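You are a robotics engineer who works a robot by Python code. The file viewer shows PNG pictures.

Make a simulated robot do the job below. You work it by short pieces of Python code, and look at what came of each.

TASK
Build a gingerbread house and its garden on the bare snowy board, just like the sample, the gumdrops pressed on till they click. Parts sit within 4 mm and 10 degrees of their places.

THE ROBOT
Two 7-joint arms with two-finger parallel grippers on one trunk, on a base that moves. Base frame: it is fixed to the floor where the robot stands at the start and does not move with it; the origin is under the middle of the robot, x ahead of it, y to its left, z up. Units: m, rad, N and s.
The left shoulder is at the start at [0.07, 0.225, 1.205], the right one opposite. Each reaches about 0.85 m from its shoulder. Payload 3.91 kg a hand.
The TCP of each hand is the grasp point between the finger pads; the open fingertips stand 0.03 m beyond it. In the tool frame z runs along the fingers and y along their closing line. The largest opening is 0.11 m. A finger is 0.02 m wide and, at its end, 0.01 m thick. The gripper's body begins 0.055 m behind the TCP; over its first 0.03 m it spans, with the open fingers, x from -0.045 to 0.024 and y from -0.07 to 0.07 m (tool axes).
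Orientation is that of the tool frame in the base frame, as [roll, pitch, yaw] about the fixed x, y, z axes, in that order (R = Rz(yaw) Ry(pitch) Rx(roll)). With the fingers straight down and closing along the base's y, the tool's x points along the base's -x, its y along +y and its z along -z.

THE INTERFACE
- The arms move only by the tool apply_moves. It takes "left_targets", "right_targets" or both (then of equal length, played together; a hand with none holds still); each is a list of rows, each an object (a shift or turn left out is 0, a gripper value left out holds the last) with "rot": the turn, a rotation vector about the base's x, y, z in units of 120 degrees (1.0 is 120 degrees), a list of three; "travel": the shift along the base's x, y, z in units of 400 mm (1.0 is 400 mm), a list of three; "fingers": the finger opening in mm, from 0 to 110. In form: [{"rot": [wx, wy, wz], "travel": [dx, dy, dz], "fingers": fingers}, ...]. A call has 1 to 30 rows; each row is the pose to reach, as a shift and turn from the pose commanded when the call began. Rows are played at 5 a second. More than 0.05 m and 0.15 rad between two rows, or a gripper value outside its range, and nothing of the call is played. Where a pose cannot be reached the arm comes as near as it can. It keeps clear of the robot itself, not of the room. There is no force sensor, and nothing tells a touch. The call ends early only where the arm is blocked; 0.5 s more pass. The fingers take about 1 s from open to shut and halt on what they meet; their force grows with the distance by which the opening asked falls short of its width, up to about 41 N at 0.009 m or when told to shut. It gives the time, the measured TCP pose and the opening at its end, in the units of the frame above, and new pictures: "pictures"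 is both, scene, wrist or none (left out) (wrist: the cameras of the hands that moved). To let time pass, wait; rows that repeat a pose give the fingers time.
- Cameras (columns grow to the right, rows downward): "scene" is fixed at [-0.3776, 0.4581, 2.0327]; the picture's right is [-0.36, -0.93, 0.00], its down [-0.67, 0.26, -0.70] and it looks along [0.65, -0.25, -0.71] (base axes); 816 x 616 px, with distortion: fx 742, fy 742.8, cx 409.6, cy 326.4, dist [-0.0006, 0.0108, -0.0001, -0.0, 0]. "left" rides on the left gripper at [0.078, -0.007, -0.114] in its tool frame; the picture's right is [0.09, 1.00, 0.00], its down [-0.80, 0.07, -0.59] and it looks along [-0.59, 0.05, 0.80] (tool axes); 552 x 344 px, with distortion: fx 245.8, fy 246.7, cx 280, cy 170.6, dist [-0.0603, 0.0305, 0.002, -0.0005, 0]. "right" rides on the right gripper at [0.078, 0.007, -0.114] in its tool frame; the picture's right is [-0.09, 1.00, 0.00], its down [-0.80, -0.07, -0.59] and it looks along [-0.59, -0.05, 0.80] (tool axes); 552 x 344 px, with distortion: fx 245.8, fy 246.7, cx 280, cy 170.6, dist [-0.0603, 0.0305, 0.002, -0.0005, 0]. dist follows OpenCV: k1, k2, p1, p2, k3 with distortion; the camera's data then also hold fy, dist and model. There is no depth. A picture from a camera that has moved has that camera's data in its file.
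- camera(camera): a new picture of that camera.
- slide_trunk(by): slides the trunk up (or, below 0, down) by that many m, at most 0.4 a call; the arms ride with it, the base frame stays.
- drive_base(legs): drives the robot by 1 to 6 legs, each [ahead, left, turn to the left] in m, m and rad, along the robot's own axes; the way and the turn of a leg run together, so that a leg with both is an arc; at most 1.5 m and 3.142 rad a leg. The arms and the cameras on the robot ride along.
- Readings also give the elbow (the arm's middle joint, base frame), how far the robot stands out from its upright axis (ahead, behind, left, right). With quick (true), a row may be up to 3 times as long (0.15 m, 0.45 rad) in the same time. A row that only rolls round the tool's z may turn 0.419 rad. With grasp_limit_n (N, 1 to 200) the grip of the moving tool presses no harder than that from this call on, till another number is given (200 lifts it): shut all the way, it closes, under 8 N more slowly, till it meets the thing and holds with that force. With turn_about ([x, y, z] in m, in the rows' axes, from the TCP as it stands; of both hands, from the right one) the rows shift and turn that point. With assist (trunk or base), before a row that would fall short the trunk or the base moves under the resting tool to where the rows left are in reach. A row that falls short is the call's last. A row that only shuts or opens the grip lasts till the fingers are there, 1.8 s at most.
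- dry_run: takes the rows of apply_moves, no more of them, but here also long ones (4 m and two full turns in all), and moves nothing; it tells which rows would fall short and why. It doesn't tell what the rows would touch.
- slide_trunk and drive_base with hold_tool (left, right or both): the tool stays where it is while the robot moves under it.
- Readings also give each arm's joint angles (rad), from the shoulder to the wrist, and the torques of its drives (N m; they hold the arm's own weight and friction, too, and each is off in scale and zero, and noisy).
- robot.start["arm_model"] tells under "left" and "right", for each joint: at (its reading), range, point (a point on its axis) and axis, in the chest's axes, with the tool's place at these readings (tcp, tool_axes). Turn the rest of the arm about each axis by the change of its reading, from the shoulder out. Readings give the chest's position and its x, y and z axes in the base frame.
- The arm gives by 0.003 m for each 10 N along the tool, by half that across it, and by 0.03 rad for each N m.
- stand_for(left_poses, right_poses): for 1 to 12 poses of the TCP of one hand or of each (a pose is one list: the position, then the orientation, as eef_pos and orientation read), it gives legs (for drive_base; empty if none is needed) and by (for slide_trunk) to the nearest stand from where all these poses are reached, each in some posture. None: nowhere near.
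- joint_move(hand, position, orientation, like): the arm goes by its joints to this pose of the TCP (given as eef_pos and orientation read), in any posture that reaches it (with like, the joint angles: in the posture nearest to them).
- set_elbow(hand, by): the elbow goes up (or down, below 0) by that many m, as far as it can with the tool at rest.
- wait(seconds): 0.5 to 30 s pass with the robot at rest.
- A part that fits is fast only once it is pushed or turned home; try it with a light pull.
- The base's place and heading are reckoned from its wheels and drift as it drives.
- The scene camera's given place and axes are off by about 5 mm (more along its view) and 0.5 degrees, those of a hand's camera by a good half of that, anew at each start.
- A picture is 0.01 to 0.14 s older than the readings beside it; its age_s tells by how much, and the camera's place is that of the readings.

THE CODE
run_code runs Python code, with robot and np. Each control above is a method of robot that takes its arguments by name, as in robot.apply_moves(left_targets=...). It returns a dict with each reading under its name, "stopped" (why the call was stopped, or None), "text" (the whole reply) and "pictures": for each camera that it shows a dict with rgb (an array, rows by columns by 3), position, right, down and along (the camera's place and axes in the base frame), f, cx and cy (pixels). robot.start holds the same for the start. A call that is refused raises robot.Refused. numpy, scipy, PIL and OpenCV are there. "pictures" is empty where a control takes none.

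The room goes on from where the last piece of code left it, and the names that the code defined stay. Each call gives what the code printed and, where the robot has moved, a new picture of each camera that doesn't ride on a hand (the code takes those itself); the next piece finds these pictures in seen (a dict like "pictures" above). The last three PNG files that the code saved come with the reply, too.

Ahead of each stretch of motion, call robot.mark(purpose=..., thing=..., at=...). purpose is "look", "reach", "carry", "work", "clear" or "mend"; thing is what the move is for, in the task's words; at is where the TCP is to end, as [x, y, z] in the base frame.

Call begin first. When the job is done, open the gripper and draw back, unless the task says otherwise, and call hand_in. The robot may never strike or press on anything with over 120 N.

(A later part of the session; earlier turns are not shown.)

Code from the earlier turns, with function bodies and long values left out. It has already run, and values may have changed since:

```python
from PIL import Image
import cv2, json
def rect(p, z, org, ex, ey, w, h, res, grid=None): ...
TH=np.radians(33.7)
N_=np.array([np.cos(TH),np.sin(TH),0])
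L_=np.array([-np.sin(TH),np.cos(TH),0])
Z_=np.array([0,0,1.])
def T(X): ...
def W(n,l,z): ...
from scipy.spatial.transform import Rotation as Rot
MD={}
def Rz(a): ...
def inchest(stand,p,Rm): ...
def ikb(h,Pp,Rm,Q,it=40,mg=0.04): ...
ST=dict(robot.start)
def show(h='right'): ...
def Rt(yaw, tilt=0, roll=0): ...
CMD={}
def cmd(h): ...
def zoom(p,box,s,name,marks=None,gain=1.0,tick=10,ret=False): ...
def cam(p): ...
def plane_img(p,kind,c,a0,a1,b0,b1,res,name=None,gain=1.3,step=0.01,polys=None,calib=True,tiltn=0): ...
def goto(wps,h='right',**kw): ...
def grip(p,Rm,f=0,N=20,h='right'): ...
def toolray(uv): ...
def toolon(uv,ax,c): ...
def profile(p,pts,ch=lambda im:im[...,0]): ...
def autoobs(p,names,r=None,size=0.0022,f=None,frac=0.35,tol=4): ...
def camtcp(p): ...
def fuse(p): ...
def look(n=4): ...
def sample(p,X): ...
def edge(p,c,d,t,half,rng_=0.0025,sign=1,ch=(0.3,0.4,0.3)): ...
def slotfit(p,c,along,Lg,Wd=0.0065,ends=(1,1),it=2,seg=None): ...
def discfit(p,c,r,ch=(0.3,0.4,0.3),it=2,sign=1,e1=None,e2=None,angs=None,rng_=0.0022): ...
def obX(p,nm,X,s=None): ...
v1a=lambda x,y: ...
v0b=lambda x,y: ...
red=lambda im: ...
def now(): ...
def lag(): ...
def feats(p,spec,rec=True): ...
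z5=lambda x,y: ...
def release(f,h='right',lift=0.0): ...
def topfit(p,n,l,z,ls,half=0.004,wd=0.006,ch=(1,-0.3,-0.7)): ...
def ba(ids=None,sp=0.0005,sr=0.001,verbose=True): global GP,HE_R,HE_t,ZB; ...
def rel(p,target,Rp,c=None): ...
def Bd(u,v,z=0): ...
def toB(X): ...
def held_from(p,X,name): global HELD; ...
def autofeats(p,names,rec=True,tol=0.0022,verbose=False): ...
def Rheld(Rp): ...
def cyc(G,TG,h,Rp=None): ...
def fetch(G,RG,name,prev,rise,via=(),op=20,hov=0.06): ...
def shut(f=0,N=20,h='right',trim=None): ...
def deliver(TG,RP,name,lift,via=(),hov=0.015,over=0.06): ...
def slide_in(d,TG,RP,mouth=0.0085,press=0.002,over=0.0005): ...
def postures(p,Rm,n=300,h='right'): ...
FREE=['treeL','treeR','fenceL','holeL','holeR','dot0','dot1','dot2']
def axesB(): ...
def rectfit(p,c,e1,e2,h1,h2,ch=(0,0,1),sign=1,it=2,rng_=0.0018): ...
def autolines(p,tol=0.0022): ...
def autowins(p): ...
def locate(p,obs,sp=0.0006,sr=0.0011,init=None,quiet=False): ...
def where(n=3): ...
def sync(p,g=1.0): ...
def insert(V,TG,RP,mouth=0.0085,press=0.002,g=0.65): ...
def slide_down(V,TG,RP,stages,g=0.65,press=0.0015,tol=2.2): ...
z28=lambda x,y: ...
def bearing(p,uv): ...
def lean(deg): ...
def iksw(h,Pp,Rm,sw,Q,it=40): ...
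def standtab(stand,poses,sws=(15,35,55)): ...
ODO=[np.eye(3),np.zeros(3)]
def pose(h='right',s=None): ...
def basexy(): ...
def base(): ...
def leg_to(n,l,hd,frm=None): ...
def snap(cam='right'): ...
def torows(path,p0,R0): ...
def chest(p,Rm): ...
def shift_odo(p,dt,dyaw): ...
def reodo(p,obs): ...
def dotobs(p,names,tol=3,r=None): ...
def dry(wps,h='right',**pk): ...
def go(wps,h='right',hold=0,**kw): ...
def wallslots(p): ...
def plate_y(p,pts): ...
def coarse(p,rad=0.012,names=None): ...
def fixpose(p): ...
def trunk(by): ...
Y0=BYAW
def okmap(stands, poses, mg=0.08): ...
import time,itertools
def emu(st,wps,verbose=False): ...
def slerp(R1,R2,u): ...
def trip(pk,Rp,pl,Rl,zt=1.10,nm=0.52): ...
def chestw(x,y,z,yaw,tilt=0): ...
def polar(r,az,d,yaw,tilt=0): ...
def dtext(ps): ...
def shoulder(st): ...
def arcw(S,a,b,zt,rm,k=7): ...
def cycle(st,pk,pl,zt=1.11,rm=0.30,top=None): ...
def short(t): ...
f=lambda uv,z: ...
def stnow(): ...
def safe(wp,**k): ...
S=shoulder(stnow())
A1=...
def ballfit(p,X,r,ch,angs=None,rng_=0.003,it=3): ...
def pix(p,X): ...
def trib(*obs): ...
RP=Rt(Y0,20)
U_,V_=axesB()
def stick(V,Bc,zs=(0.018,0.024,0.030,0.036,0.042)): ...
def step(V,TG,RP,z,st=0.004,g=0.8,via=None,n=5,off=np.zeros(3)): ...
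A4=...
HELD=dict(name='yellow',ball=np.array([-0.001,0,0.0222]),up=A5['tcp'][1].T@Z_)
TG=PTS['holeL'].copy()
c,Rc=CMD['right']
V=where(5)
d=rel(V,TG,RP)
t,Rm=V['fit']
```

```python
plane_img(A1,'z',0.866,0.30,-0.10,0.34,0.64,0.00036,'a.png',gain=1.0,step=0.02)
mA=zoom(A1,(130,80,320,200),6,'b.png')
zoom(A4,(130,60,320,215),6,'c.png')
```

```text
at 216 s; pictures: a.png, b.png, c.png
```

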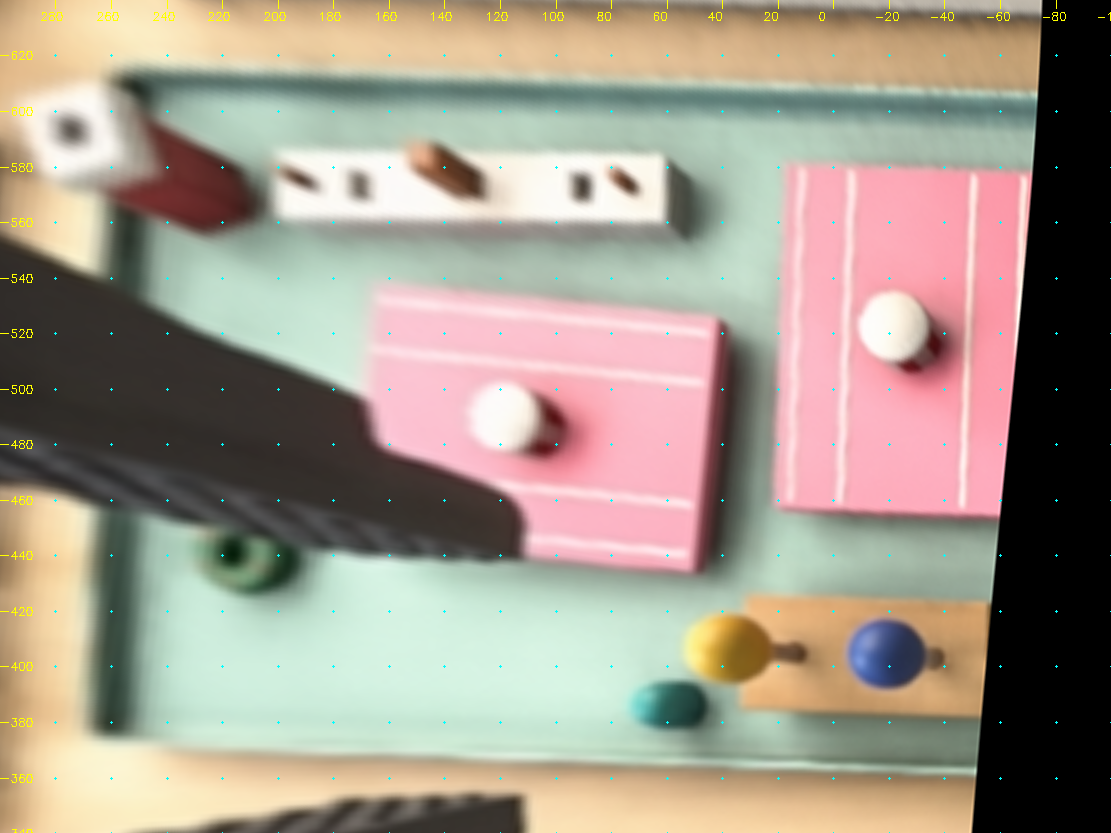

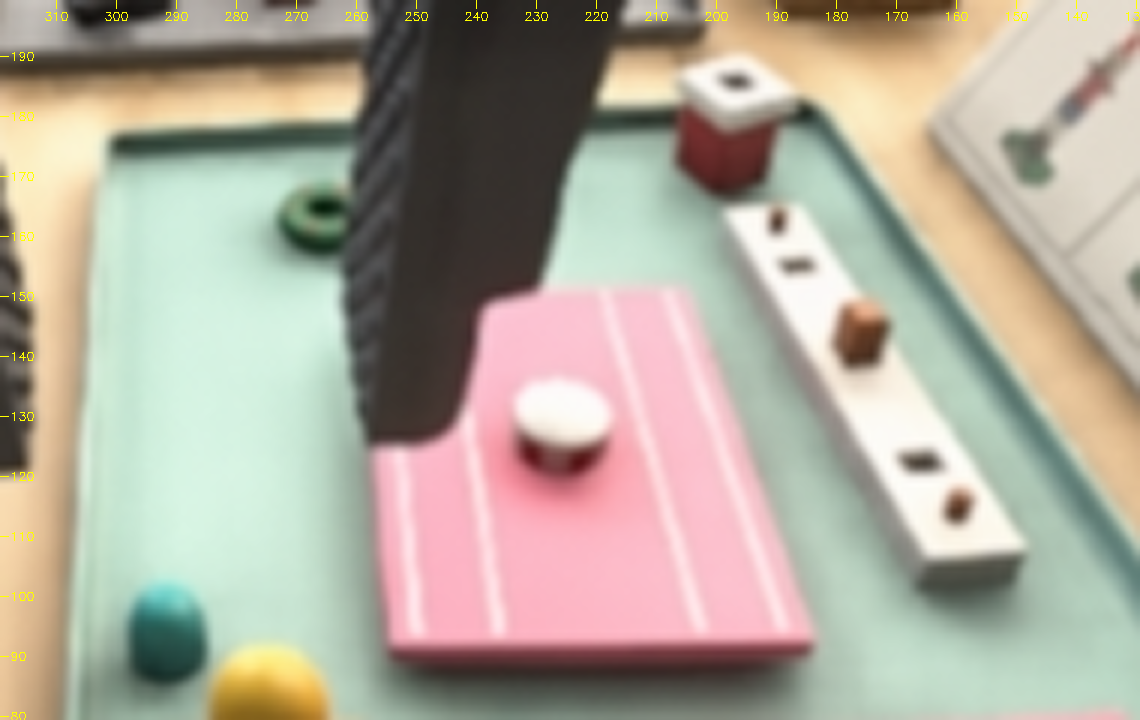

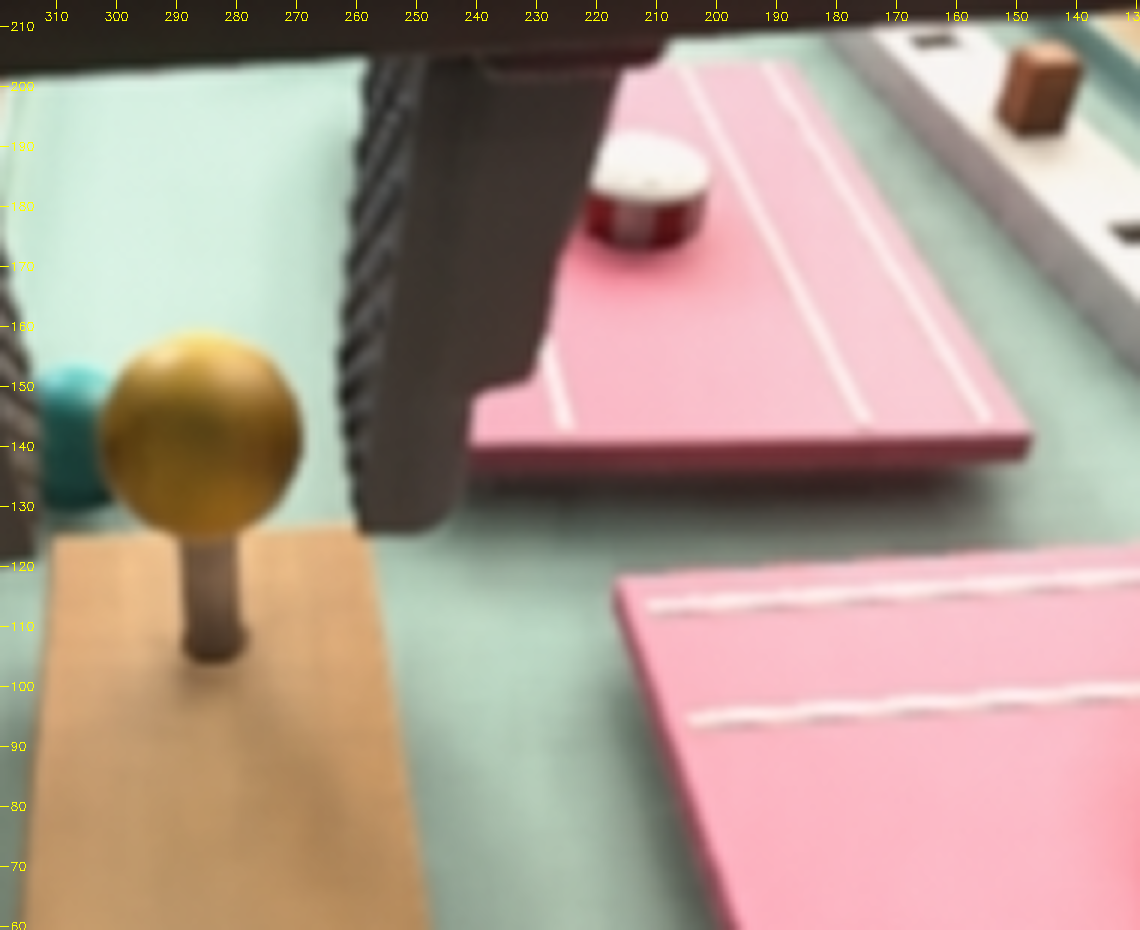

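```python
def emu2(st,wps):
    "as emu, but first lifts the hand from where it is"
    A=ODO[0]@Rot.from_matrix(np.array(ST['chest axes']).T).as_matrix(); o=ODO[0]@np.array(ST['chest position'])+ODO[1]
    p0,R0=cmd('right'); w2=[(p0+[0,0,0.16],R0,20)]
    for wp in wps:
        pc,Rc=inchest(st,wp[0],wp[1]); w2.append((o+A@pc,A@Rc,20))
    return robot.dry_run(right_targets=torows(w2,p0,R0))['text']
def leg(st,a,b,zt=1.14,nmax=0.60,k=7):
    S=shoulder(st); return arcw(S,a,b,zt,nmax-T(S)[0],k)
P_=lambda a:(a[0],Rt(a[1],a[2])); up_h=lambda a,h:(a[0]+[0,0,h],a[1],a[2])
def cyc2(st,pk,pl,top=None,hp=.08,hl=.08):
    top=top or (Bd(-0.06,0,0.22),0,10)
    return [P_(top)]+leg(st,top,up_h(pk,hp))+[P_(up_h(pk,hp)),P_(pk),P_(up_h(pk,hp))]+leg(st,up_h(pk,hp),up_h(pl,hl))+[P_(up_h(pl,hl)),P_(pl)]
JOBS={'wreath':((W(.44,.20,.885),254,-30),(Bd(-.073,0,.107),0,60)),
 'B>L':((W(.517,-.037,.895),88,22),(Bd(0,.066,.125),88,-23)),
 'A>R':((W(.474,.105,.895),175,-35),(Bd(0,-.062,.127),88,10)),
 'B>R':((W(.517,-.04,.895),268,-35),(Bd(0,-.062,.127),88,10)),
 'A>L':((W(.48,.105,.895),175,-10),(Bd(0,.07,.12),88,-55)),
 'ridge':((W(.573,.105,.885),90,0),(Bd(-.025,0,.162),0,0)),
 'chim':((W(.575,.228,.90),120,0),(Bd(-.025,0,.162),0,0))}
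t0=time.time()
for st in [(.165,-.08,14,1.36),(.165,-.03,14,1.36),(.12,-.06,20,1.36),(.12,-.02,14,1.33)]:
    print(st,np.round(T(shoulder(st)),3))
    for k,v in JOBS.items(): print('   ',k,short(emu2(st,cyc2(st,*v))))
print(time.time()-t0)
```

```text
(0.165, -0.08, 14, 1.36) [ 0.288 -0.281  1.36 ]
    wreath 8,9,10,11,12,13,14,15,16,17,18,19,20,21 joint 1, 7 at it 0.066 m 
    B>L 10,11,12,13 joint 1, 2 at it 0.047 m 
    A>R 8,9,10,11,12,13,14 joint 2, 5 at it 0.063 m 
    B>R 8,9,10,11,12,13,14,15,16 joint 7 at its e 0.041 m 
    A>L 9,10,11,12,13,14 joint 1, 2 at it 0.095 m 
    ridge 9,10,11,12,13,14 joint 1, 2 at it 0.035 m 
    chim 9,10,11,12,13,14 joint 1, 2 at it 0.106 m 
(0.165, -0.03, 14, 1.36) [ 0.288 -0.231  1.36 ]
    wreath 8,9,10,11,12,13,14,15 joint 7 at its e 0.062 m 
    B>L 10,11,12 joint 1, 2 at it 0.009 m 
    A>R 8,9,10,11,12,13,14,20,21 joint 2, 5 at it 0.046 m 
    B>R 8,9,10,11,12,13,14,15,16,20,21 joint 7 at its e 0.037 m 
    A>L 9,10,11,12,13,14 joint 1, 2 at it 0.065 m 
    ridge 9,10,11,12,13 joint 1, 2 at it 0.006 m 
    chim 9,10,11,12,13,14 joint 1, 2 at it 0.076 m 
(0.12, -0.06, 20, 1.36) [ 0.264 -0.247  1.36 ]
    wreath 8,9,10,11,12,13,14,15 joint 1, 7 at it 0.062 m 
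    B>L 11,12 joint 1, 2 at it 0.078 m 
    A>R 8,9,10,11,12,13,14,20,21 joint 2, 5 at it 0.025 m 
    B>R 8,9,10,11,12,13,14,15,16,17,18,19,20,21 joint 7 at its e 0.038 m 
    A>L 9,10,11,12,13,14 joint 1, 2 at it 0.047 m 
    ridge 10,11,12,13 joint 1, 2 at it 0.187 m 
    chim 9,10,11,12,13,14 joint 1, 2 at it 0.063 m 
(0.12, -0.02, 14, 1.33) [ 0.243 -0.221  1.33 ]
    wreath 8,9,10,11,12,13,14,15 joint 1, 5, 7 at 0.062 m 
    B>L 11,12 joint 1, 2 at it 0.05 m a
    A>R 8,9,10,11,12,13,14,20,21 joint 2, 5 at it 0.043 m 
    B>R 8,9,10,11,12,13,14,15,16,20,21 joint 7 at its e 0.037 m 
    A>L 9,10,11,12,13,14 joint 1, 2, 5 at 0.053 m 
    ridge 10,11,12,13 joint 1, 2 at it 0.194 m 
    chim 9,10,11,12,13,14 joint 1, 2 at it 0.077 m 
21.371169328689575
at 216 s; pictures: scene
```

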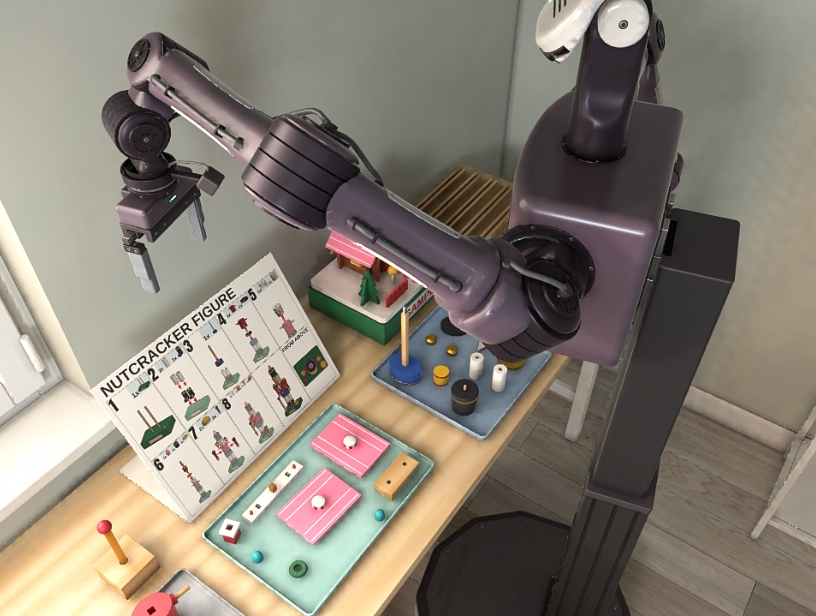

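```python
def torows(path,p0,R0):
    A=ODO[0].T; out=[]; prev=np.zeros(3)
    for p,Rm,f in path:
        rv=Rot.from_matrix(Rm@R0.T).as_rotvec(); a=np.linalg.norm(rv)
        if a>1e-6: rv=min([rv*(1+2*np.pi*k/a) for k in (-1,0,1)],key=lambda x:np.linalg.norm(x-prev))
        prev=rv
        out.append(dict(travel=(A@(p-p0)/0.4).tolist(),rot=(A@rv/np.radians(120)).tolist(),fingers=float(round(f,1))))
    return out
def leg(st,a,b,zt=1.14,nmax=0.595,k=8):
    S=shoulder(st); return arcw(S,a,b,zt,max(0.29,nmax-T(S)[0]),k)
for st in [(.165,-.10,16,1.437),(.15,-.08,22,1.437),(.13,-.13,20,1.437),(.165,-.05,12,1.437),(.165,-.15,22,1.437)]:
    print(st,np.round(T(shoulder(st)),3))
    for k,v in JOBS.items(): print('   ',k,short(emu2(st,cyc2(st,*v))))
```

```text
(0.165, -0.1, 16, 1.437) [ 0.295 -0.297  1.437]
    wreath 9,10,11,12,13,14,15,16 joint 1, 2 at it 0.062 m 
    B>L 11,12,13,14 joint 1, 2 at it 0.11 m a
    A>R 9,10,11,12,13,14,15,16,23 joint 1, 2 at it 0.094 m 
    B>R 11,12,13,14,23 joint 1, 2 at it 0.107 m 
    A>L 9,10,11,12,13,14,15,16 joint 1, 2 at it 0.02 m a
    ridge 10,11,12,13,14,15 joint 1, 2 at it 0.081 m 
    chim 10,11,12,13,14,15 joint 1, 2 at it 0.15 m a
(0.15, -0.08, 22, 1.437) [ 0.3   -0.262  1.437]
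    wreath 9,10,11,12,13,14,15,19,20 joint 1, 2 at it 0.016 m 
    B>L 11,12,13,14 joint 1, 2 at it 0.072 m 
    A>R 9,10,11,12,13,14,15,22,23 joint 1, 2 at it 0.06 m a
    B>R 11,12,13,14,22,23 joint 1, 2 at it 0.078 m 
    A>L 10,11,12,13,14,15,16 joint 1, 2 at it 0.092 m 
    ridge 10,11,12,13,14 joint 1, 2 at it 0.037 m 
    chim 10,11,12,13,14,15 joint 1, 2 at it 0.103 m 
(0.13, -0.13, 20, 1.437) [ 0.274 -0.317  1.437]
    wreath 9,10,11,12,13,14,15,16 joint 1, 2 at it 0.047 m 
    B>L 11,12,13,14 joint 1, 2 at it 0.108 m 
    A>R 9,10,11,12,13,14,15,16,23 joint 1, 2 at it 0.086 m 
    B>R 11,12,13,14,23 joint 1, 2 at it 0.104 m 
    A>L 9,10,11,12,13,14,15,16 joint 1, 2 at it 0.012 m 
    ridge 10,11,12,13,14,15 joint 1, 2 at it 0.082 m 
    chim 10,11,12,13,14,15 joint 1, 2 at it 0.152 m 
(0.165, -0.05, 12, 1.437) [ 0.281 -0.255  1.437]
    wreath 9,10,11,12,13,14,15,16 joint 1, 2 at it 0.069 m 
    B>L 11,12,13,14 joint 1, 2 at it 0.094 m 
    A>R 8,9,10,11,12,13,14,15,16,22,23 joint 1, 2 at it 0.005 m 
    B>R 11,12,13,14,22,23 joint 1, 2 at it 0.091 m 
    A>L 9,10,11,12,13,14,15,16 joint 1, 2 at it 0.022 m 
    ridge 10,11,12,13,14,15 joint 1, 2 at it 0.076 m 
    chim 9,10,11,12,13,14,15 joint 1, 2 at it 0.007 m 
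(0.165, -0.15, 22, 1.437) [ 0.315 -0.332  1.437]
    wreath 9,10,11,12,13,14,15,19,20 joint 1, 2 at it 0.045 m 
    B>L 11,12,13,14 joint 1, 2 at it 0.117 m 
    A>R 9,10,11,12,13,14,15,16,23 joint 1, 2 at it 0.084 m 
    B>R 11,12,13,14,23 joint 1, 2 at it 0.117 m 
    A>L 9,10,11,12,13,14,15,16 joint 1, 2 at it 0.007 m 
    ridge 10,11,12,13,14,15 joint 1, 2 at it 0.078 m 
    chim 10,11,12,13,14,15 joint 1, 2 at it 0.144 m
at 216 s; pictures: scene
```

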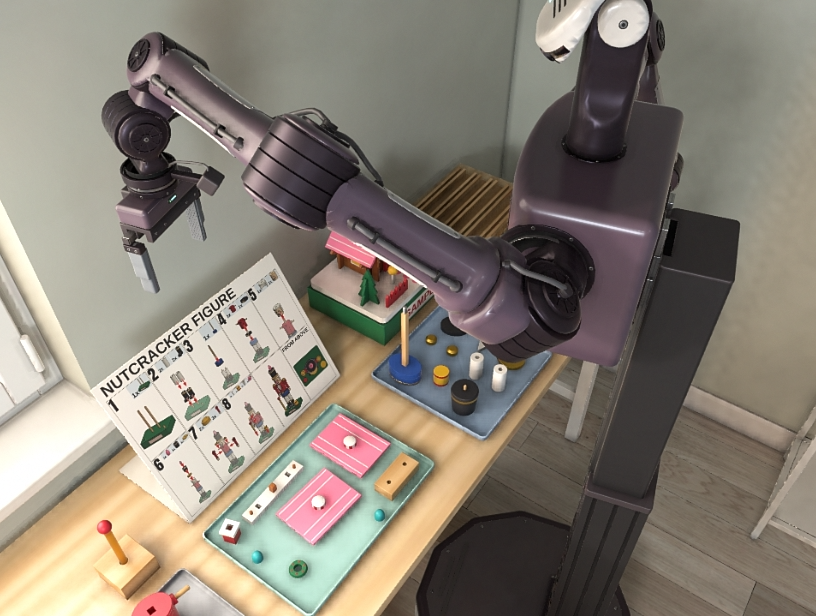

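```python
def swing(S,a,b,zt=1.15,rm=0.31,k=8,ln=20,pw=2.0):
    """round shoulder S from a to b (pos,yaw,tilt); mid-way the fingers lean outward by ln degrees, the end tilts fade in"""
    s0=T(S); da,db=T(a[0])-s0,T(b[0])-s0; ra,rb=np.hypot(*da[:2]),np.hypot(*db[:2]); aa,ab=np.arctan2(da[1],da[0]),np.arctan2(db[1],db[0])
    tv=lambda x:Rot.from_matrix(Rt(x[1],x[2])@Rt(x[1]).T).as_rotvec()
    out=[]
    for i in range(1,k+1):
        u=i/(k+1); an=aa+(ab-aa)*u; first=an*aa>0; e,re_,x=(aa,ra,a) if first else (ab,rb,b)
        s=abs(an/e); r=rm+(re_-rm)*s**pw; z=zt+(x[0][2]-zt)*s**4
        rad=N_*np.cos(an)+L_*np.sin(an); lv=np.cross(rad,Z_)*np.radians(ln)
        w=s**2; out.append((W(s0[0]+r*np.cos(an),s0[1]+r*np.sin(an),z),Rot.from_rotvec(lv*(1-w)+tv(x)*w).as_matrix()@Rt(a[1]+(b[1]-a[1])*u)))
    return out
print(np.round(T(swing(S,(Bd(0,0,.2),0,0),(W(.4,0,1),90,0))[4][1][:,2]),2))
def cyc3(st,pk,pl,top=None,hp=.10,hl=.08,ln=20,nmax=.595):
    S=shoulder(st); rm=max(.29,nmax-T(S)[0])
    top=top or (Bd(-0.09,0.03,0.22),0,20)
    return [P_(top)]+swing(S,top,up_h(pk,hp),rm=rm,ln=ln)+[P_(up_h(pk,hp)),P_(pk),P_(up_h(pk,hp))]+swing(S,up_h(pk,hp),up_h(pl,hl),rm=rm,ln=ln)+[P_(up_h(pl,hl)),P_(pl)]
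for st in [(.165,-.10,16,1.437),(.15,-.08,22,1.437)]:
  for ln in (15,28):
    print(st,ln,np.round(T(shoulder(st)),3))
    for k,v in JOBS.items(): print('   ',k,short(emu2(st,cyc3(st,*v,ln=ln))))
```

```text
[ 0.33  0.06 -0.94]
(0.165, -0.1, 16, 1.437) 15 [ 0.295 -0.297  1.437]
    wreath 10,11,12,13,14,15 joint 1, 2 at it 0.13 m a
    B>L 11,12,13,14 joint 1, 2 at it 0.103 m 
    A>R 10,11,12,13,14,15,19,20,21,22 joint 1, 2 at it 0.112 m 
    B>R 11,12,13,14,23 joint 1, 2 at it 0.085 m 
    A>L 10,11,12,13,14,15,19,20,21,22,23 joint 1, 2 at it 0.097 m 
    ridge 10,11,12,13,14,15,19,20,21,22,23 joint 1, 2 at it 0.062 m 
    chim 10,11,12,13,14,15,19,20,21,22,23 joint 1, 2 at it 0.129 m 
(0.165, -0.1, 16, 1.437) 28 [ 0.295 -0.297  1.437]
    wreath 7 joint 4 at its e 0.054 m 
    B>L OK
    A>R 11,12,13,14,23 the arm would me 0.052 m 
    B>R 23 joint 3 at its e 0.061 m 
    A>L OK
    ridge OK
    chim 11,12,13,14 the arm would me 0.06 m a
(0.15, -0.08, 22, 1.437) 15 [ 0.3   -0.262  1.437]
    wreath 10,11,12,13,14,15,18,19 joint 1, 2 at it 0.08 m a
    B>L 11,12,13,14 joint 1, 2 at it 0.059 m 
    A>R 10,11,12,13,14,15,18,19,20,21,22,23 joint 1, 2 at it 0.079 m 
    B>R 11,12,13,14,22,23 joint 1, 2 at it 0.054 m 
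    A>L 10,11,12,13,14,15,18,19,20,21,22,23 joint 1, 2 at it 0.056 m 
    ridge 10,11,12,13,14,18,19,20,21,22,23 joint 1, 2 at it 0.016 m 
    chim 10,11,12,13,14,15,18,19,20,21,22,23 joint 1, 2 at it 0.081 m 
(0.15, -0.08, 22, 1.437) 28 [ 0.3   -0.262  1.437]
    wreath 7,8,17 joint 3, 4 at it 0.019 m 
    B>L 8,9,10 joint 3, 4, 5 at 0.018 m 
    A>R 8,11,12,13,22,23 joint 3, 4 at it 0.078 m 
    B>R 8,9,16,20,21,22,23 joint 3, 4 at it 0.015 m 
    A>L 8,9 joint 3, 4 at it 0.076 m 
    ridge 8 joint 3, 4 at it 0.02 m a
    chim 11,12,13 the arm would me 0.016 m
at 216 s; pictures: scene
```

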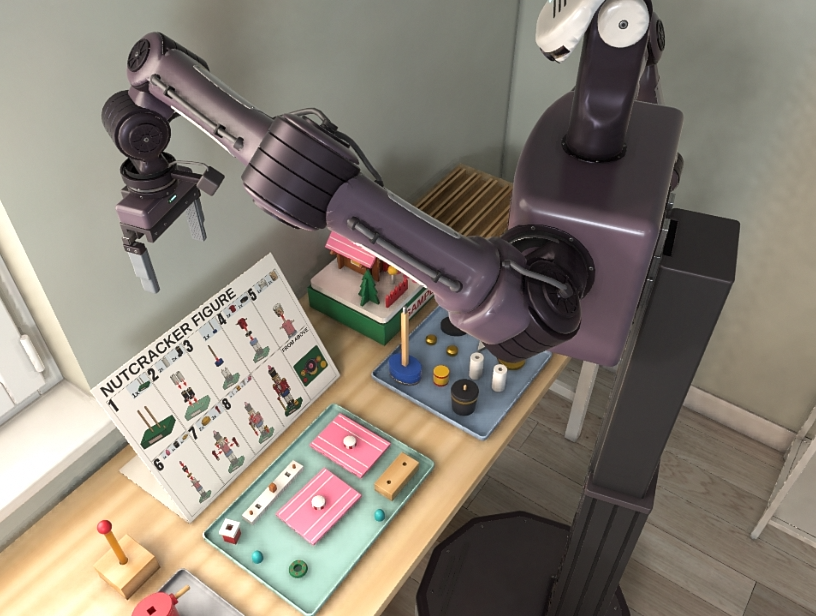

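```python
def swing(S,a,b,zt=1.14,zl=1.06,rm=0.31,k=9,ln=0,pw=2.0,lrod=-0.235):
    """round shoulder S from a to b (pos,yaw,tilt); low (zl) on the house side, high (zt) over the nutcracker rod"""
    s0=T(S); da,db=T(a[0])-s0,T(b[0])-s0; ra,rb=np.hypot(*da[:2]),np.hypot(*db[:2]); aa,ab=np.arctan2(da[1],da[0]),np.arctan2(db[1],db[0])
    tv=lambda x:Rot.from_matrix(Rt(x[1],x[2])@Rt(x[1]).T).as_rotvec()
    hs,ts=(a,b) if aa<ab else (b,a); lh,lt=T(hs[0])[1],T(ts[0])[1]
    out=[]
    for i in range(1,k+1):
        u=i/(k+1); an=aa+(ab-aa)*u; first=an*aa>0; e,re_,x=(aa,ra,a) if first else (ab,rb,b)
        s=abs(an/e); r=rm+(re_-rm)*s**pw; l=s0[1]+r*np.sin(an)
        z=np.interp(l,[lh,lh+0.14,lrod-0.19,lrod-0.07,lrod+0.07,lt],[hs[0][2],zl,zl,zt,zt,ts[0][2]])
        rad=N_*np.cos(an)+L_*np.sin(an); lv=np.cross(rad,Z_)*np.radians(ln)
        w=s**2; out.append((W(s0[0]+r*np.cos(an),l,z),Rot.from_rotvec(lv*(1-w)+tv(x)*w).as_matrix()@Rt(a[1]+(b[1]-a[1])*u)))
    return out
def cyc3(st,pk,pl,top=None,hp=.10,hl=.08,ln=0,nmax=.595,zl=1.05,zl2=1.10):
    S=shoulder(st); rm=max(.29,nmax-T(S)[0])
    top=top or (Bd(-0.09,0.03,0.19),0,20)
    return [P_(top)]+swing(S,top,up_h(pk,hp),rm=rm,ln=ln,zl=zl)+[P_(up_h(pk,hp)),P_(pk),P_(up_h(pk,hp))]+swing(S,up_h(pk,hp),up_h(pl,hl),rm=rm,ln=0,zl=zl2)+[P_(up_h(pl,hl)),P_(pl)]
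for st in [(.165,-.10,16,1.437),(.15,-.10,22,1.437)]:
  for ln in (0,12):
    print(st,ln,np.round(T(shoulder(st)),3))
    for k,v in JOBS.items(): print('   ',k,short(emu2(st,cyc3(st,*v,ln=ln))))
```

```text
(0.165, -0.1, 16, 1.437) 0 [ 0.295 -0.297  1.437]
    wreath 10,11,12,13,14,15,16,17 joint 1, 2 at it 0.056 m 
    B>L OK
    A>R 10,11,12,13,14,15,16,17,22,23,24 joint 1, 2 at it 0.04 m a
    B>R 12,13,14,15,25 joint 1, 2 at it 0.089 m 
    A>L 10,11,12,13,14,15,16,21,22,23,24,25 joint 1, 2 at it 0.03 m a
    ridge OK
    chim 12,13,14,15 the arm would me 0.073 m 
(0.165, -0.1, 16, 1.437) 12 [ 0.295 -0.297  1.437]
    wreath 10,11,12,13,14,15,16,17 joint 1, 2 at it 0.039 m 
    B>L OK
    A>R 12,13,14,25 the arm would me 0.041 m 
    B>R 12,13,14,15,25 joint 1, 2 at it 0.088 m 
    A>L OK
    ridge OK
    chim 12,13,14,15 the arm would me 0.065 m 
(0.15, -0.1, 22, 1.437) 0 [ 0.3   -0.282  1.437]
    wreath 10,11,12,13,14,15,16 joint 1, 2 at it 0.025 m 
    B>L 12,13,14,15 joint 1, 2 at it 0.078 m 
    A>R 10,11,12,13,14,15,16,24,25 joint 1, 2 at it 0.015 m 
    B>R 12,13,14,15,24,25 joint 1, 2 at it 0.064 m 
    A>L 10,11,12,13,14,15,16 joint 1, 2 at it 0.003 m 
    ridge 11,12,13,14,15,16 joint 1, 2 at it 0.08 m a
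    chim 11,12,13,14,15,16,20,21,22,23,24,25 joint 1, 2 at it 0.149 m 
(0.15, -0.1, 22, 1.437) 12 [ 0.3   -0.282  1.437]
    wreath 10,11,12,13,14,15,16 joint 1, 2 at it 0.011 m 
    B>L 12,13,14,15 joint 1, 2 at it 0.075 m 
    A>R 10,11,12,13,14,15,16,21,22,23,24,25 joint 1, 2 at it 0.009 m 
    B>R 12,13,14,15,24,25 joint 1, 2 at it 0.064 m 
    A>L 11,12,13,14,15,16 joint 1, 2 at it 0.106 m 
    ridge 11,12,13,14,15,16 joint 1, 2 at it 0.067 m 
    chim 11,12,13,14,15,16 joint 1, 2 at it 0.132 m
at 216 s; pictures: scene
```

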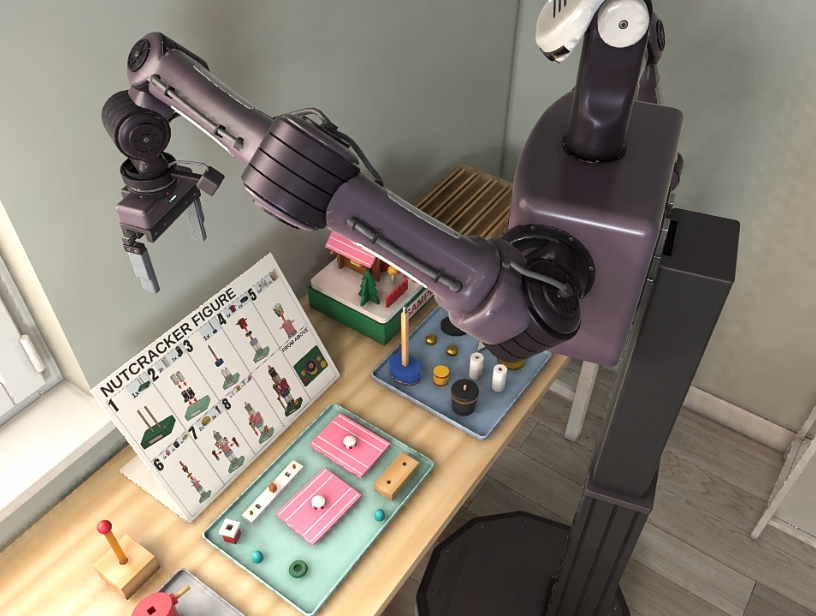

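```python
def emu3(seq):
    "seq: list of (stand, pos, R) in the world; dry run from the present arm posture"
    A=ODO[0]@Rot.from_matrix(np.array(ST['chest axes']).T).as_matrix(); o=ODO[0]@np.array(ST['chest position'])+ODO[1]
    p0,R0=cmd('right'); w2=[]
    for st,p,Rm in seq:
        pc,Rc=inchest(st,p,Rm); w2.append((o+A@pc,A@Rc,20))
    return robot.dry_run(right_targets=torows(w2,p0,R0))['text']
def front(st,yaw=0,tilt=0,r=0.31,z=1.15,az=0):
    S=shoulder(st); a=np.radians(st[2]+az); s0=T(S); return (W(s0[0]+r*np.cos(a),s0[1]+r*np.sin(a),z),st[2]+yaw,tilt)
def arc2(st,a,b,k=4,pw=2.0):
    "from a (near the house) to b (in front of the shoulder) or back, radius easing in"
    s0=T(shoulder(st)); da,db=T(a[0])-s0,T(b[0])-s0; ra,rb=np.hypot(*da[:2]),np.hypot(*db[:2]); aa,ab=np.arctan2(da[1],da[0]),np.arctan2(db[1],db[0]); out=[]
    for i in range(1,k+1):
        u=i/(k+1); an=aa+(ab-aa)*u; w=(1-(1-u)**pw) if aa<ab else u**pw
        r=ra+(rb-ra)*w; z=a[0][2]+(b[0][2]-a[0][2])*w
        out.append((W(s0[0]+r*np.cos(an),s0[1]+r*np.sin(an),z),Rt(a[1]+(b[1]-a[1])*u,a[2]+(b[2]-a[2])*u)))
    return out
s1=stnow(); c,Rc=CMD['right']; top=(c+[0,0,0.15],Y0,20)
sW=(0.045,-0.02,60,1.437); pk=(W(.44,.215,.885)+Rz(TH+np.radians(60))@np.array([0.012,0,0]),60,-30)
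tag=lambda st,L:[(st,p,Rm) for p,Rm in L]
pre=tag(s1,[P_(top)]+arc2(s1,top,front(s1))+[P_(front(s1))])+tag(sW,[P_(up_h(pk,.10)),P_(pk),P_(up_h(pk,.10)),P_(front(sW))])
for s2 in [(.165,-.212,12.8,1.437),(.165,-.13,12,1.437),(.12,-.15,8,1.437),(.08,-.15,8,1.437),(.10,-.2,0,1.437),(.10,-.15,15,1.437),(.05,-.2,10,1.437)]:
    hv=(Bd(-.12,0,.22),Y0,35); 
    seq=pre+tag(s2,arc2(s2,front(s2),hv)+[P_(hv),P_((Bd(-.11,0,.107),Y0,60)),P_((Bd(-.07,0,.107),Y0,60))])
    print(s2,len(seq),short(emu3(seq)))
```

```text
(0.165, -0.212, 12.8, 1.437) 17 7,8,9,10 joint 1, 2 at it 0.083 m 
(0.165, -0.13, 12, 1.437) 17 7,8,9,10 joint 1, 2 at it 0.083 m 
(0.12, -0.15, 8, 1.437) 17 7,8,9,10 joint 1, 2 at it 0.083 m 
(0.08, -0.15, 8, 1.437) 17 7,8,9,10 joint 1, 2 at it 0.083 m 
(0.1, -0.2, 0, 1.437) 17 7,8,9,10 joint 1, 2 at it 0.083 m 
(0.1, -0.15, 15, 1.437) 17 7,8,9,10 joint 1, 2 at it 0.083 m 
(0.05, -0.2, 10, 1.437) 17 7,8,9,10 joint 1, 2 at it 0.083 m
at 216 s; pictures: scene
```

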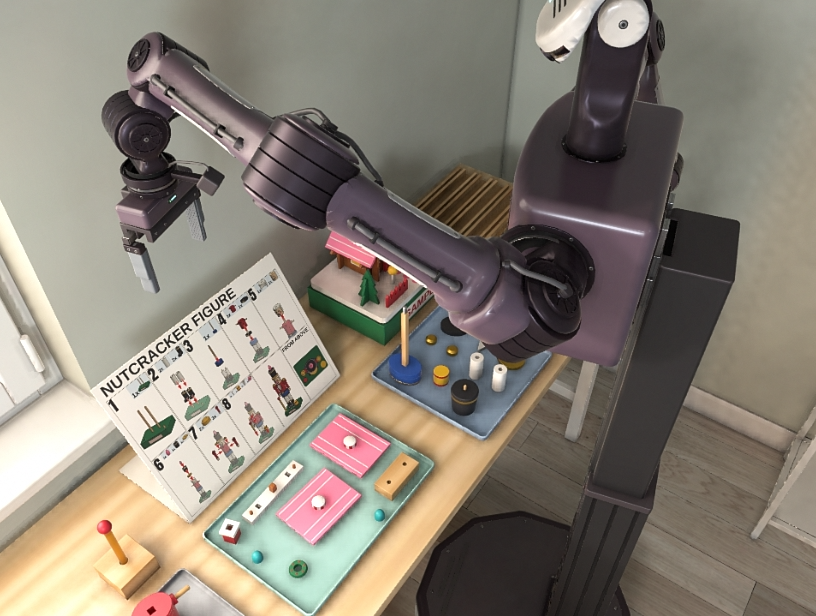

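```python
def standfor(p,hd,r,az,z=1.437):
    "stand with heading hd whose right shoulder sees p at radius r, chest azimuth az"
    t=T(p); a=np.radians(hd+az); h=np.radians(hd)
    return (t[0]-r*np.cos(a)-(.071*np.cos(h)+.225*np.sin(h)),t[1]-r*np.sin(a)-(.071*np.sin(h)-.225*np.cos(h)),hd,z)
wr=W(.44,.215,.885)
hv=(Bd(-.12,0,.22),Y0,35); hang=[P_(hv),P_((Bd(-.11,0,.107),Y0,60)),P_((Bd(-.07,0,.107),Y0,60))]
top=(c+[0,0,0.165],Y0,20)
for nm,hd,r,az,cy,tp in [('lean',45,.36,15,0,(20,20)),('lean',45,.42,20,90,(30,20)),('lean',45,.44,25,180,(45,20)),('hi',75,.32,-30,0,(0,0)),('hi',75,.42,-30,150,(60,0)),('hi',70,.42,-15,165,(60,0))]:
    sW=standfor(wr,hd,r,az); pk=(wr,hd+cy,-30); f1=front(s1,*tp); fW=front(sW,*tp)
    seq=tag(s1,[P_(top)]+arc2(s1,top,f1)+[P_(f1)])+tag(sW,[P_(up_h(pk,.10)),P_(pk),P_(up_h(pk,.10)),P_(fW)])+tag(s1,arc2(s1,f1,hv)+hang)
    print(nm,np.round(sW,3),r,az,cy,short(emu3(seq)))
```

```text
lean [ 0.051  0.012 45.     1.437] 0.36 15 0 7,8,9,10,16,17 joint 1, 2 at it 0.1 m an
lean [ 0.053 -0.057 45.     1.437] 0.42 20 90 7,8,9,10 joint 1, 2 at it 0.149 m 
lean [ 0.08  -0.09  45.     1.437] 0.44 25 180 7,8,9,10 joint 1, 2 at it 0.162 m 
hi [-0.022 -0.022 75.     1.437] 0.32 -30 0 7,8,9,16,17 joint 1, 2 at it 0.045 m 
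hi [-0.093 -0.092 75.     1.437] 0.42 -30 150 7,8,9 joint 1 at its e 0.009 m 
hi [-0.037 -0.119 70.     1.437] 0.42 -15 165 7,8,9,10 joint 1, 2 at it 0.04 m a
at 216 s; pictures: scene
```

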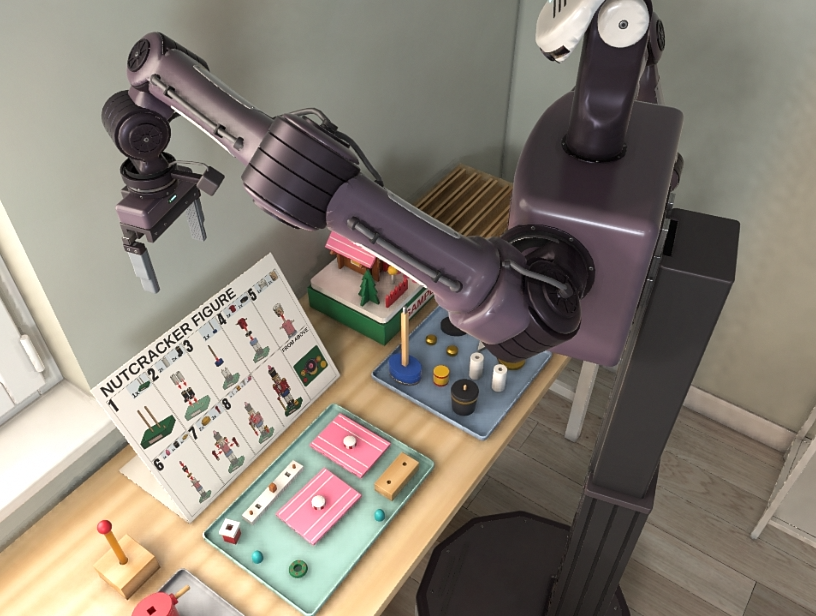

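```python
S=shoulder(s1); top=(c+[0,0,0.165],Y0,20)
Hl=(W(0.405,0.0,1.068),90,20)
out_=[P_(top)]+arcw(S,top,Hl,1.15,0.31,9)+[P_(Hl)]
print('lolly arc',short(emu3(tag(s1,out_+[P_((W(.405,0,.927),90,20))]))))
def outarc(top,end,S=S,k=9): return arcw(S,top,end,1.15,0.31,k)+[P_(end)]
for hd,r,az,cy in [(13,.40,45,75),(13,.38,50,20),(20,.36,35,20),(20,.42,40,220),(20,.42,40,130),(25,.42,35,215)]:
    sW=standfor(wr,hd,r,az); pk=(wr,hd+cy,-30)
    for He in (Hl,(W(.47,-.06,1.10),90,20),(W(.53,-.15,1.13),75,20)):
        seq=tag(s1,[P_(top)]+outarc(top,He))+tag(sW,[P_(up_h(pk,.10)),P_(pk),P_(up_h(pk,.10))])+tag(s1,[P_(He)]+arcw(S,He,hv,1.15,0.31,8)+hang)
        print(np.round(sW,3),r,az,cy,np.round(T(He[0]),2),short(emu3(seq)))
```

```text
lolly arc 10,11,12 joint 1, 2 at it 0.107 m 
[ 0.108  0.079 13.     1.437] 0.4 45 75 [ 0.4  -0.    1.07] 10,11,12,13,14,15,16,17 joint 1, 2 at it 0.107 m 
[ 0.108  0.079 13.     1.437] 0.4 45 75 [ 0.47 -0.06  1.1 ] 10,11,12,13,14,15,16 joint 1, 2 at it 0.032 m 
[ 0.108  0.079 13.     1.437] 0.4 45 75 [ 0.53 -0.15  1.13] 11,12,13,14,15 joint 1, 2 at it 0.03 m a
[ 0.148  0.08  13.     1.437] 0.38 50 20 [ 0.4  -0.    1.07] 10,11,12,13,14,15,16,17 joint 1, 2 at it 0.107 m 
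[ 0.148  0.08  13.     1.437] 0.38 50 20 [ 0.47 -0.06  1.1 ] 10,11,12,13,14,15,16 joint 1, 2 at it 0.032 m 
[ 0.148  0.08  13.     1.437] 0.38 50 20 [ 0.53 -0.15  1.13] 11,12,13,14,15 joint 1, 2 at it 0.03 m a
[ 0.09   0.107 20.     1.437] 0.36 35 20 [ 0.4  -0.    1.07] 10,11,12,13,14,15,16,17 joint 1, 2 at it 0.107 m 
[ 0.09   0.107 20.     1.437] 0.36 35 20 [ 0.47 -0.06  1.1 ] 10,11,12,13,14,15,16 joint 1, 2 at it 0.032 m 
[ 0.09   0.107 20.     1.437] 0.36 35 20 [ 0.53 -0.15  1.13] 11,12,13,14,15 joint 1, 2 at it 0.03 m a
[ 0.086  0.038 20.     1.437] 0.42 40 220 [ 0.4  -0.    1.07] 10,11,12,13,14,15,16,17 joint 1, 2 at it 0.107 m 
[ 0.086  0.038 20.     1.437] 0.42 40 220 [ 0.47 -0.06  1.1 ] 10,11,12,13,14,15,16 joint 1, 2 at it 0.032 m 
[ 0.086  0.038 20.     1.437] 0.42 40 220 [ 0.53 -0.15  1.13] 11,12,13,14,15 joint 1, 2 at it 0.03 m a
[ 0.086  0.038 20.     1.437] 0.42 40 130 [ 0.4  -0.    1.07] 10,11,12,13,14,15,16,17 joint 1, 2 at it 0.107 m 
[ 0.086  0.038 20.     1.437] 0.42 40 130 [ 0.47 -0.06  1.1 ] 10,11,12,13,14,15,16 joint 1, 2 at it 0.032 m 
[ 0.086  0.038 20.     1.437] 0.42 40 130 [ 0.53 -0.15  1.13] 11,12,13,14,15 joint 1, 2 at it 0.03 m a
[ 0.071  0.025 25.     1.437] 0.42 35 215 [ 0.4  -0.    1.07] 10,11,12,13,14,15,16,17 joint 1, 2 at it 0.107 m 
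[ 0.071  0.025 25.     1.437] 0.42 35 215 [ 0.47 -0.06  1.1 ] 10,11,12,13,14,15,16 joint 1, 2 at it 0.032 m 
[ 0.071  0.025 25.     1.437] 0.42 35 215 [ 0.53 -0.15  1.13] 11,12,13,14,15 joint 1, 2 at it 0.03 m a
at 216 s; pictures: scene
```

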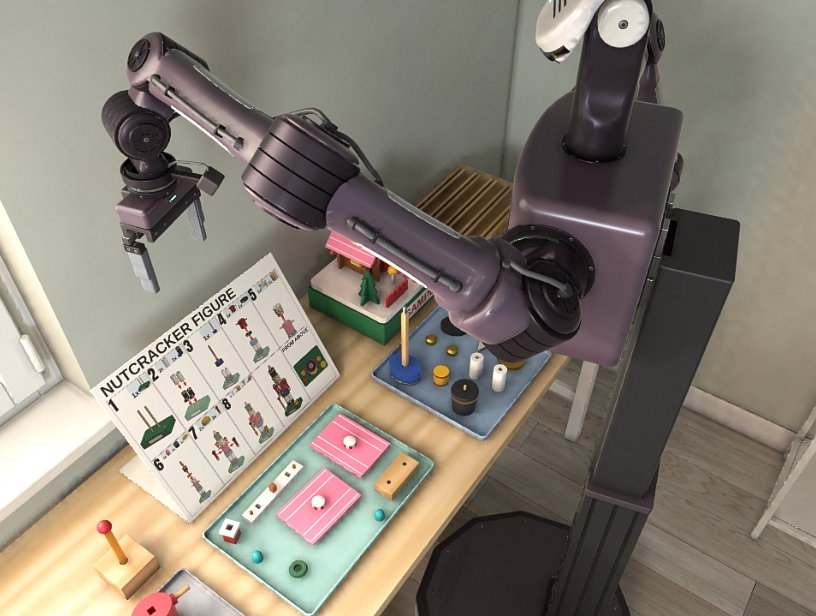

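```python
def branchok(Pc,Rc,branch,mg=0.1):
    m=MD['right']; rg=m['rg'].copy(); m['rg'][6]=[-9,9]
    if branch=='hi': m['rg'][1,0]=1.6; seeds_=[[-0.6,2.2,0.5,1.6,-1.0,0.7,2.0],[0.1,2.15,-0.9,1.8,-0.7,0.3,0.5],[-0.9,2.3,0.0,1.5,-0.5,0.3,2.0],[1.1,2.2,-1.9,1.5,-0.8,0.1,-0.2]]
    else: m['rg'][1,1]=1.55; seeds_=[[1.1,0.15,-1.9,1.7,-0.8,-0.6,1.5],[2.3,0.5,-2.2,1.5,-1.2,0.3,2.0],[1.5,1.0,-1.5,1.8,-0.8,-0.3,1.5],[2.7,1.0,2.4,1.8,-0.8,0.3,1.5]]
    res=np.zeros(len(Pc),bool)
    try:
        for q0 in seeds_:
            idx=np.where(~res)[0]
            if len(idx): res[idx]=ikb('right',Pc[idx],Rc[idx],np.tile(q0,(len(idx),1)).astype(float),40,mg)[1]
    finally: m['rg'][:]=rg
    return res
azs=np.arange(-100,61,10)
print('az',azs)
for br in ('hi','lo'):
  for d in (.15,.25,.35,.45,.55):
    row=[]
    for r in (.3,.38,.46,.54):
        Pc=np.array([[.065+r*np.cos(np.radians(a)),-.225+r*np.sin(np.radians(a)),-d] for a in azs]); Rc=np.tile(Rz(-TH)@Rt(45),(len(azs),1,1))
        row.append(''.join('O' if k else '-' for k in branchok(Pc,Rc,br)))
    print(br,d,' '.join(row))
```

```text
az [-100  -90  -80  -70  -60  -50  -40  -30  -20  -10    0   10   20   30   40   50   60]
hi 0.15 ----OOOOOOOOO---- --OOOOOOOOO------ OOOOOOOOOO------- OOOOOOOO---------
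hi 0.25 ---OOOOOOOOO----- O-OOOOOOOOO------ OOOOOOOOOO------- OOOOOOOO---------
hi 0.35 OOOOOOOOOOO------ OOOOOOOOOO------- OOOOOOOOO-------- OOOOOO-----------
hi 0.45 OOOOOOO---------- OOOOOOO---------- OOOOO------------ OOO--------------
hi 0.55 --O-------------- ----------------- ----------------- -----------------
lo 0.15 OOOOOOOO--OOOOOOO OOOOOOOOOOOOOOOOO OOOOOOOOOOOOOOOOO OOOOOOOOOOOOOOO--
lo 0.25 OOOOOOOO-OOOOOOOO OOOOOOOOOOOOOOOOO OOOOOOOOOOOOOOOO- OOOOOOOOOOOOOOO--
lo 0.35 OOOOOO--OOOOOOOOO OOOOO--OOOOOOOOOO OOOOOOOOOOOOOOOO- OOOOOOOOOOOOOOO--
lo 0.45 OOOOO--OOOOOOOOOO OOOOO-OOOOOOOOOOO OOOO-OOOOOOOOOOO- OO-OOOOOOOOOOO---
lo 0.55 -----OOOOOOOOOOOO ----OOOOOOOOOOOOO O-OOOOOOOOOOOOOOO OOOOOOOO-----O---
at 216 s; pictures: none, as the robot has not moved
```

```python
c,Rc=CMD['right']; top=c+W(0.0,0,0.185)
wp=[(c+[0,0,0.03],Rc,32,0.025),(top,Rc,42)]
if safe(wp):
    robot.mark(purpose='clear',thing='yellow lollipop',at=top.tolist()); release(32)
    go(wp); lag(); show(); VH=where(8); mH=zoom(VH,(130,0,400,200),4,'a.png',gain=1.2)
```

```text
true-cmd mm [-1.3  1.   0.3] deg [-0.13  0.26 -0.05] w 0.042 t 219.0 tq [-2.1, 14.03, -1.65, -2.19, 0.82, -0.12, -0.1]
right t=219.0 nlz [ 0.33   -0.7518  1.1077] rpy [ -0.15 -19.77  -1.79] w 0.042 q [ 0.06  2.27 -2.04  2.07  0.66  0.2   1.67] trunk 1.4367
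R3 1.2 L3 -1.0 L4 -0.9 K0 -0.5 K4 -0.5 dot0[-0.4, -1.4]
locate: shift [ 0.42  1.11 -0.1 ] [ 0.01 -0.   -0.01] res px [0.0, 0.1, 0.2, 0.1, 0.1, 0.2]
at 219 s; pictures: scene, a.png
```

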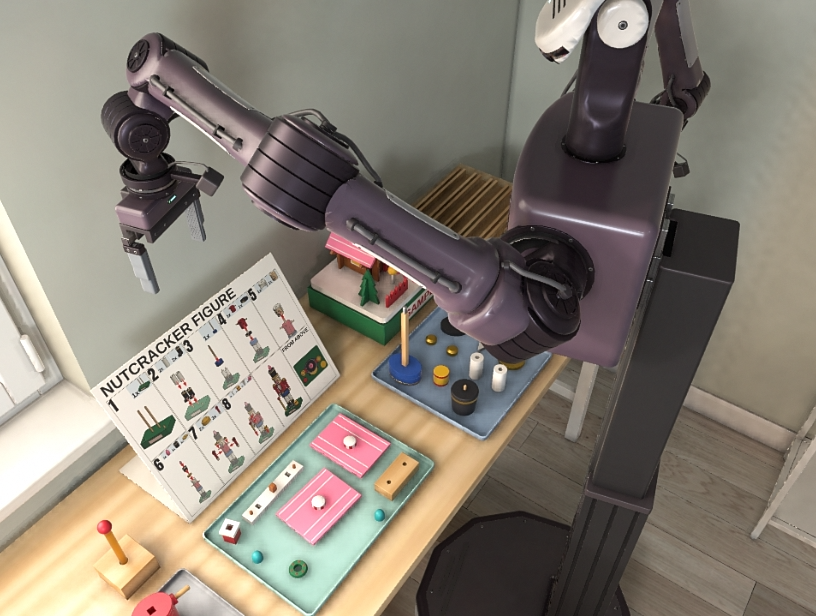

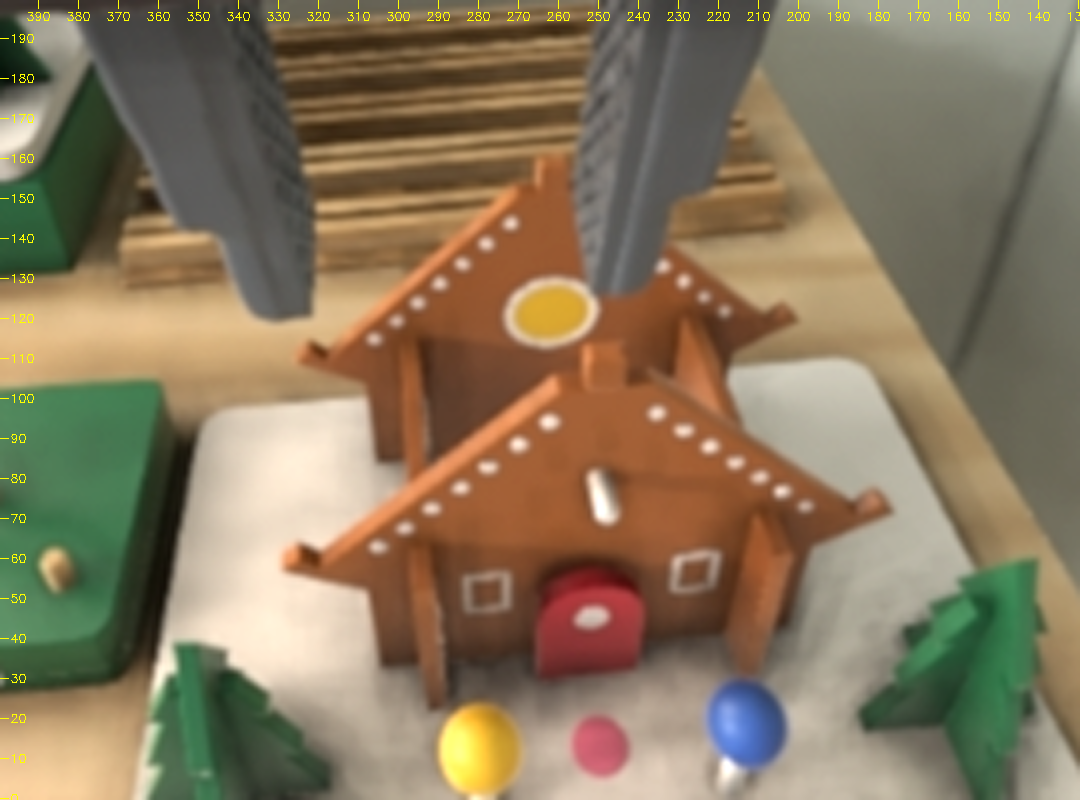

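```python
def bplane(p,u,name,v0=-0.11,v1=0.11,z0=-0.005,z1=0.15,res=0.0002,gain=1.3,polys=None):
    im=rect(cam(p),0,Bd(u,(v0+v1)/2,(z0+z1)/2),-V_,Z_,v1-v0,z1-z0,res); im=np.clip(im*gain,0,255).astype(np.uint8).copy(); H,Wd=im.shape[:2]
    X=lambda v:(v1-v)/res; Y=lambda z:(z1-z)/res
    for v in np.arange(np.ceil(v0*100),v1*100)/100:
        cv2.putText(im,'%d'%round(v*1000),(int(X(v))-10,12),0,0.38,(255,255,0),1)
        for z in np.arange(np.ceil(z0*100),z1*100)/100: cv2.circle(im,(int(round(X(v))),int(round(Y(z)))),1,(0,255,255),-1)
    for z in np.arange(np.ceil(z0*100),z1*100)/100: cv2.putText(im,'%d'%round(z*1000),(2,int(Y(z))+4),0,0.38,(255,255,0),1)
    for pl in polys or []:
        pl=np.array(pl); cv2.polylines(im,[np.round(np.c_[X(pl[:,0]),Y(pl[:,1])]*16).astype(np.int32)],True,(0,255,255),1,cv2.LINE_AA,4)
    Image.fromarray(im).save(name)
print(toB(Bd(0,0,0)),Bd(0,0,0)[2])
bplane(VH,-0.0428,'a.png'); bplane(VH,0.0372,'b.png')
```

```text
[0. 0. 0.] 0.864920418237888
at 219 s; pictures: a.png, b.png
```

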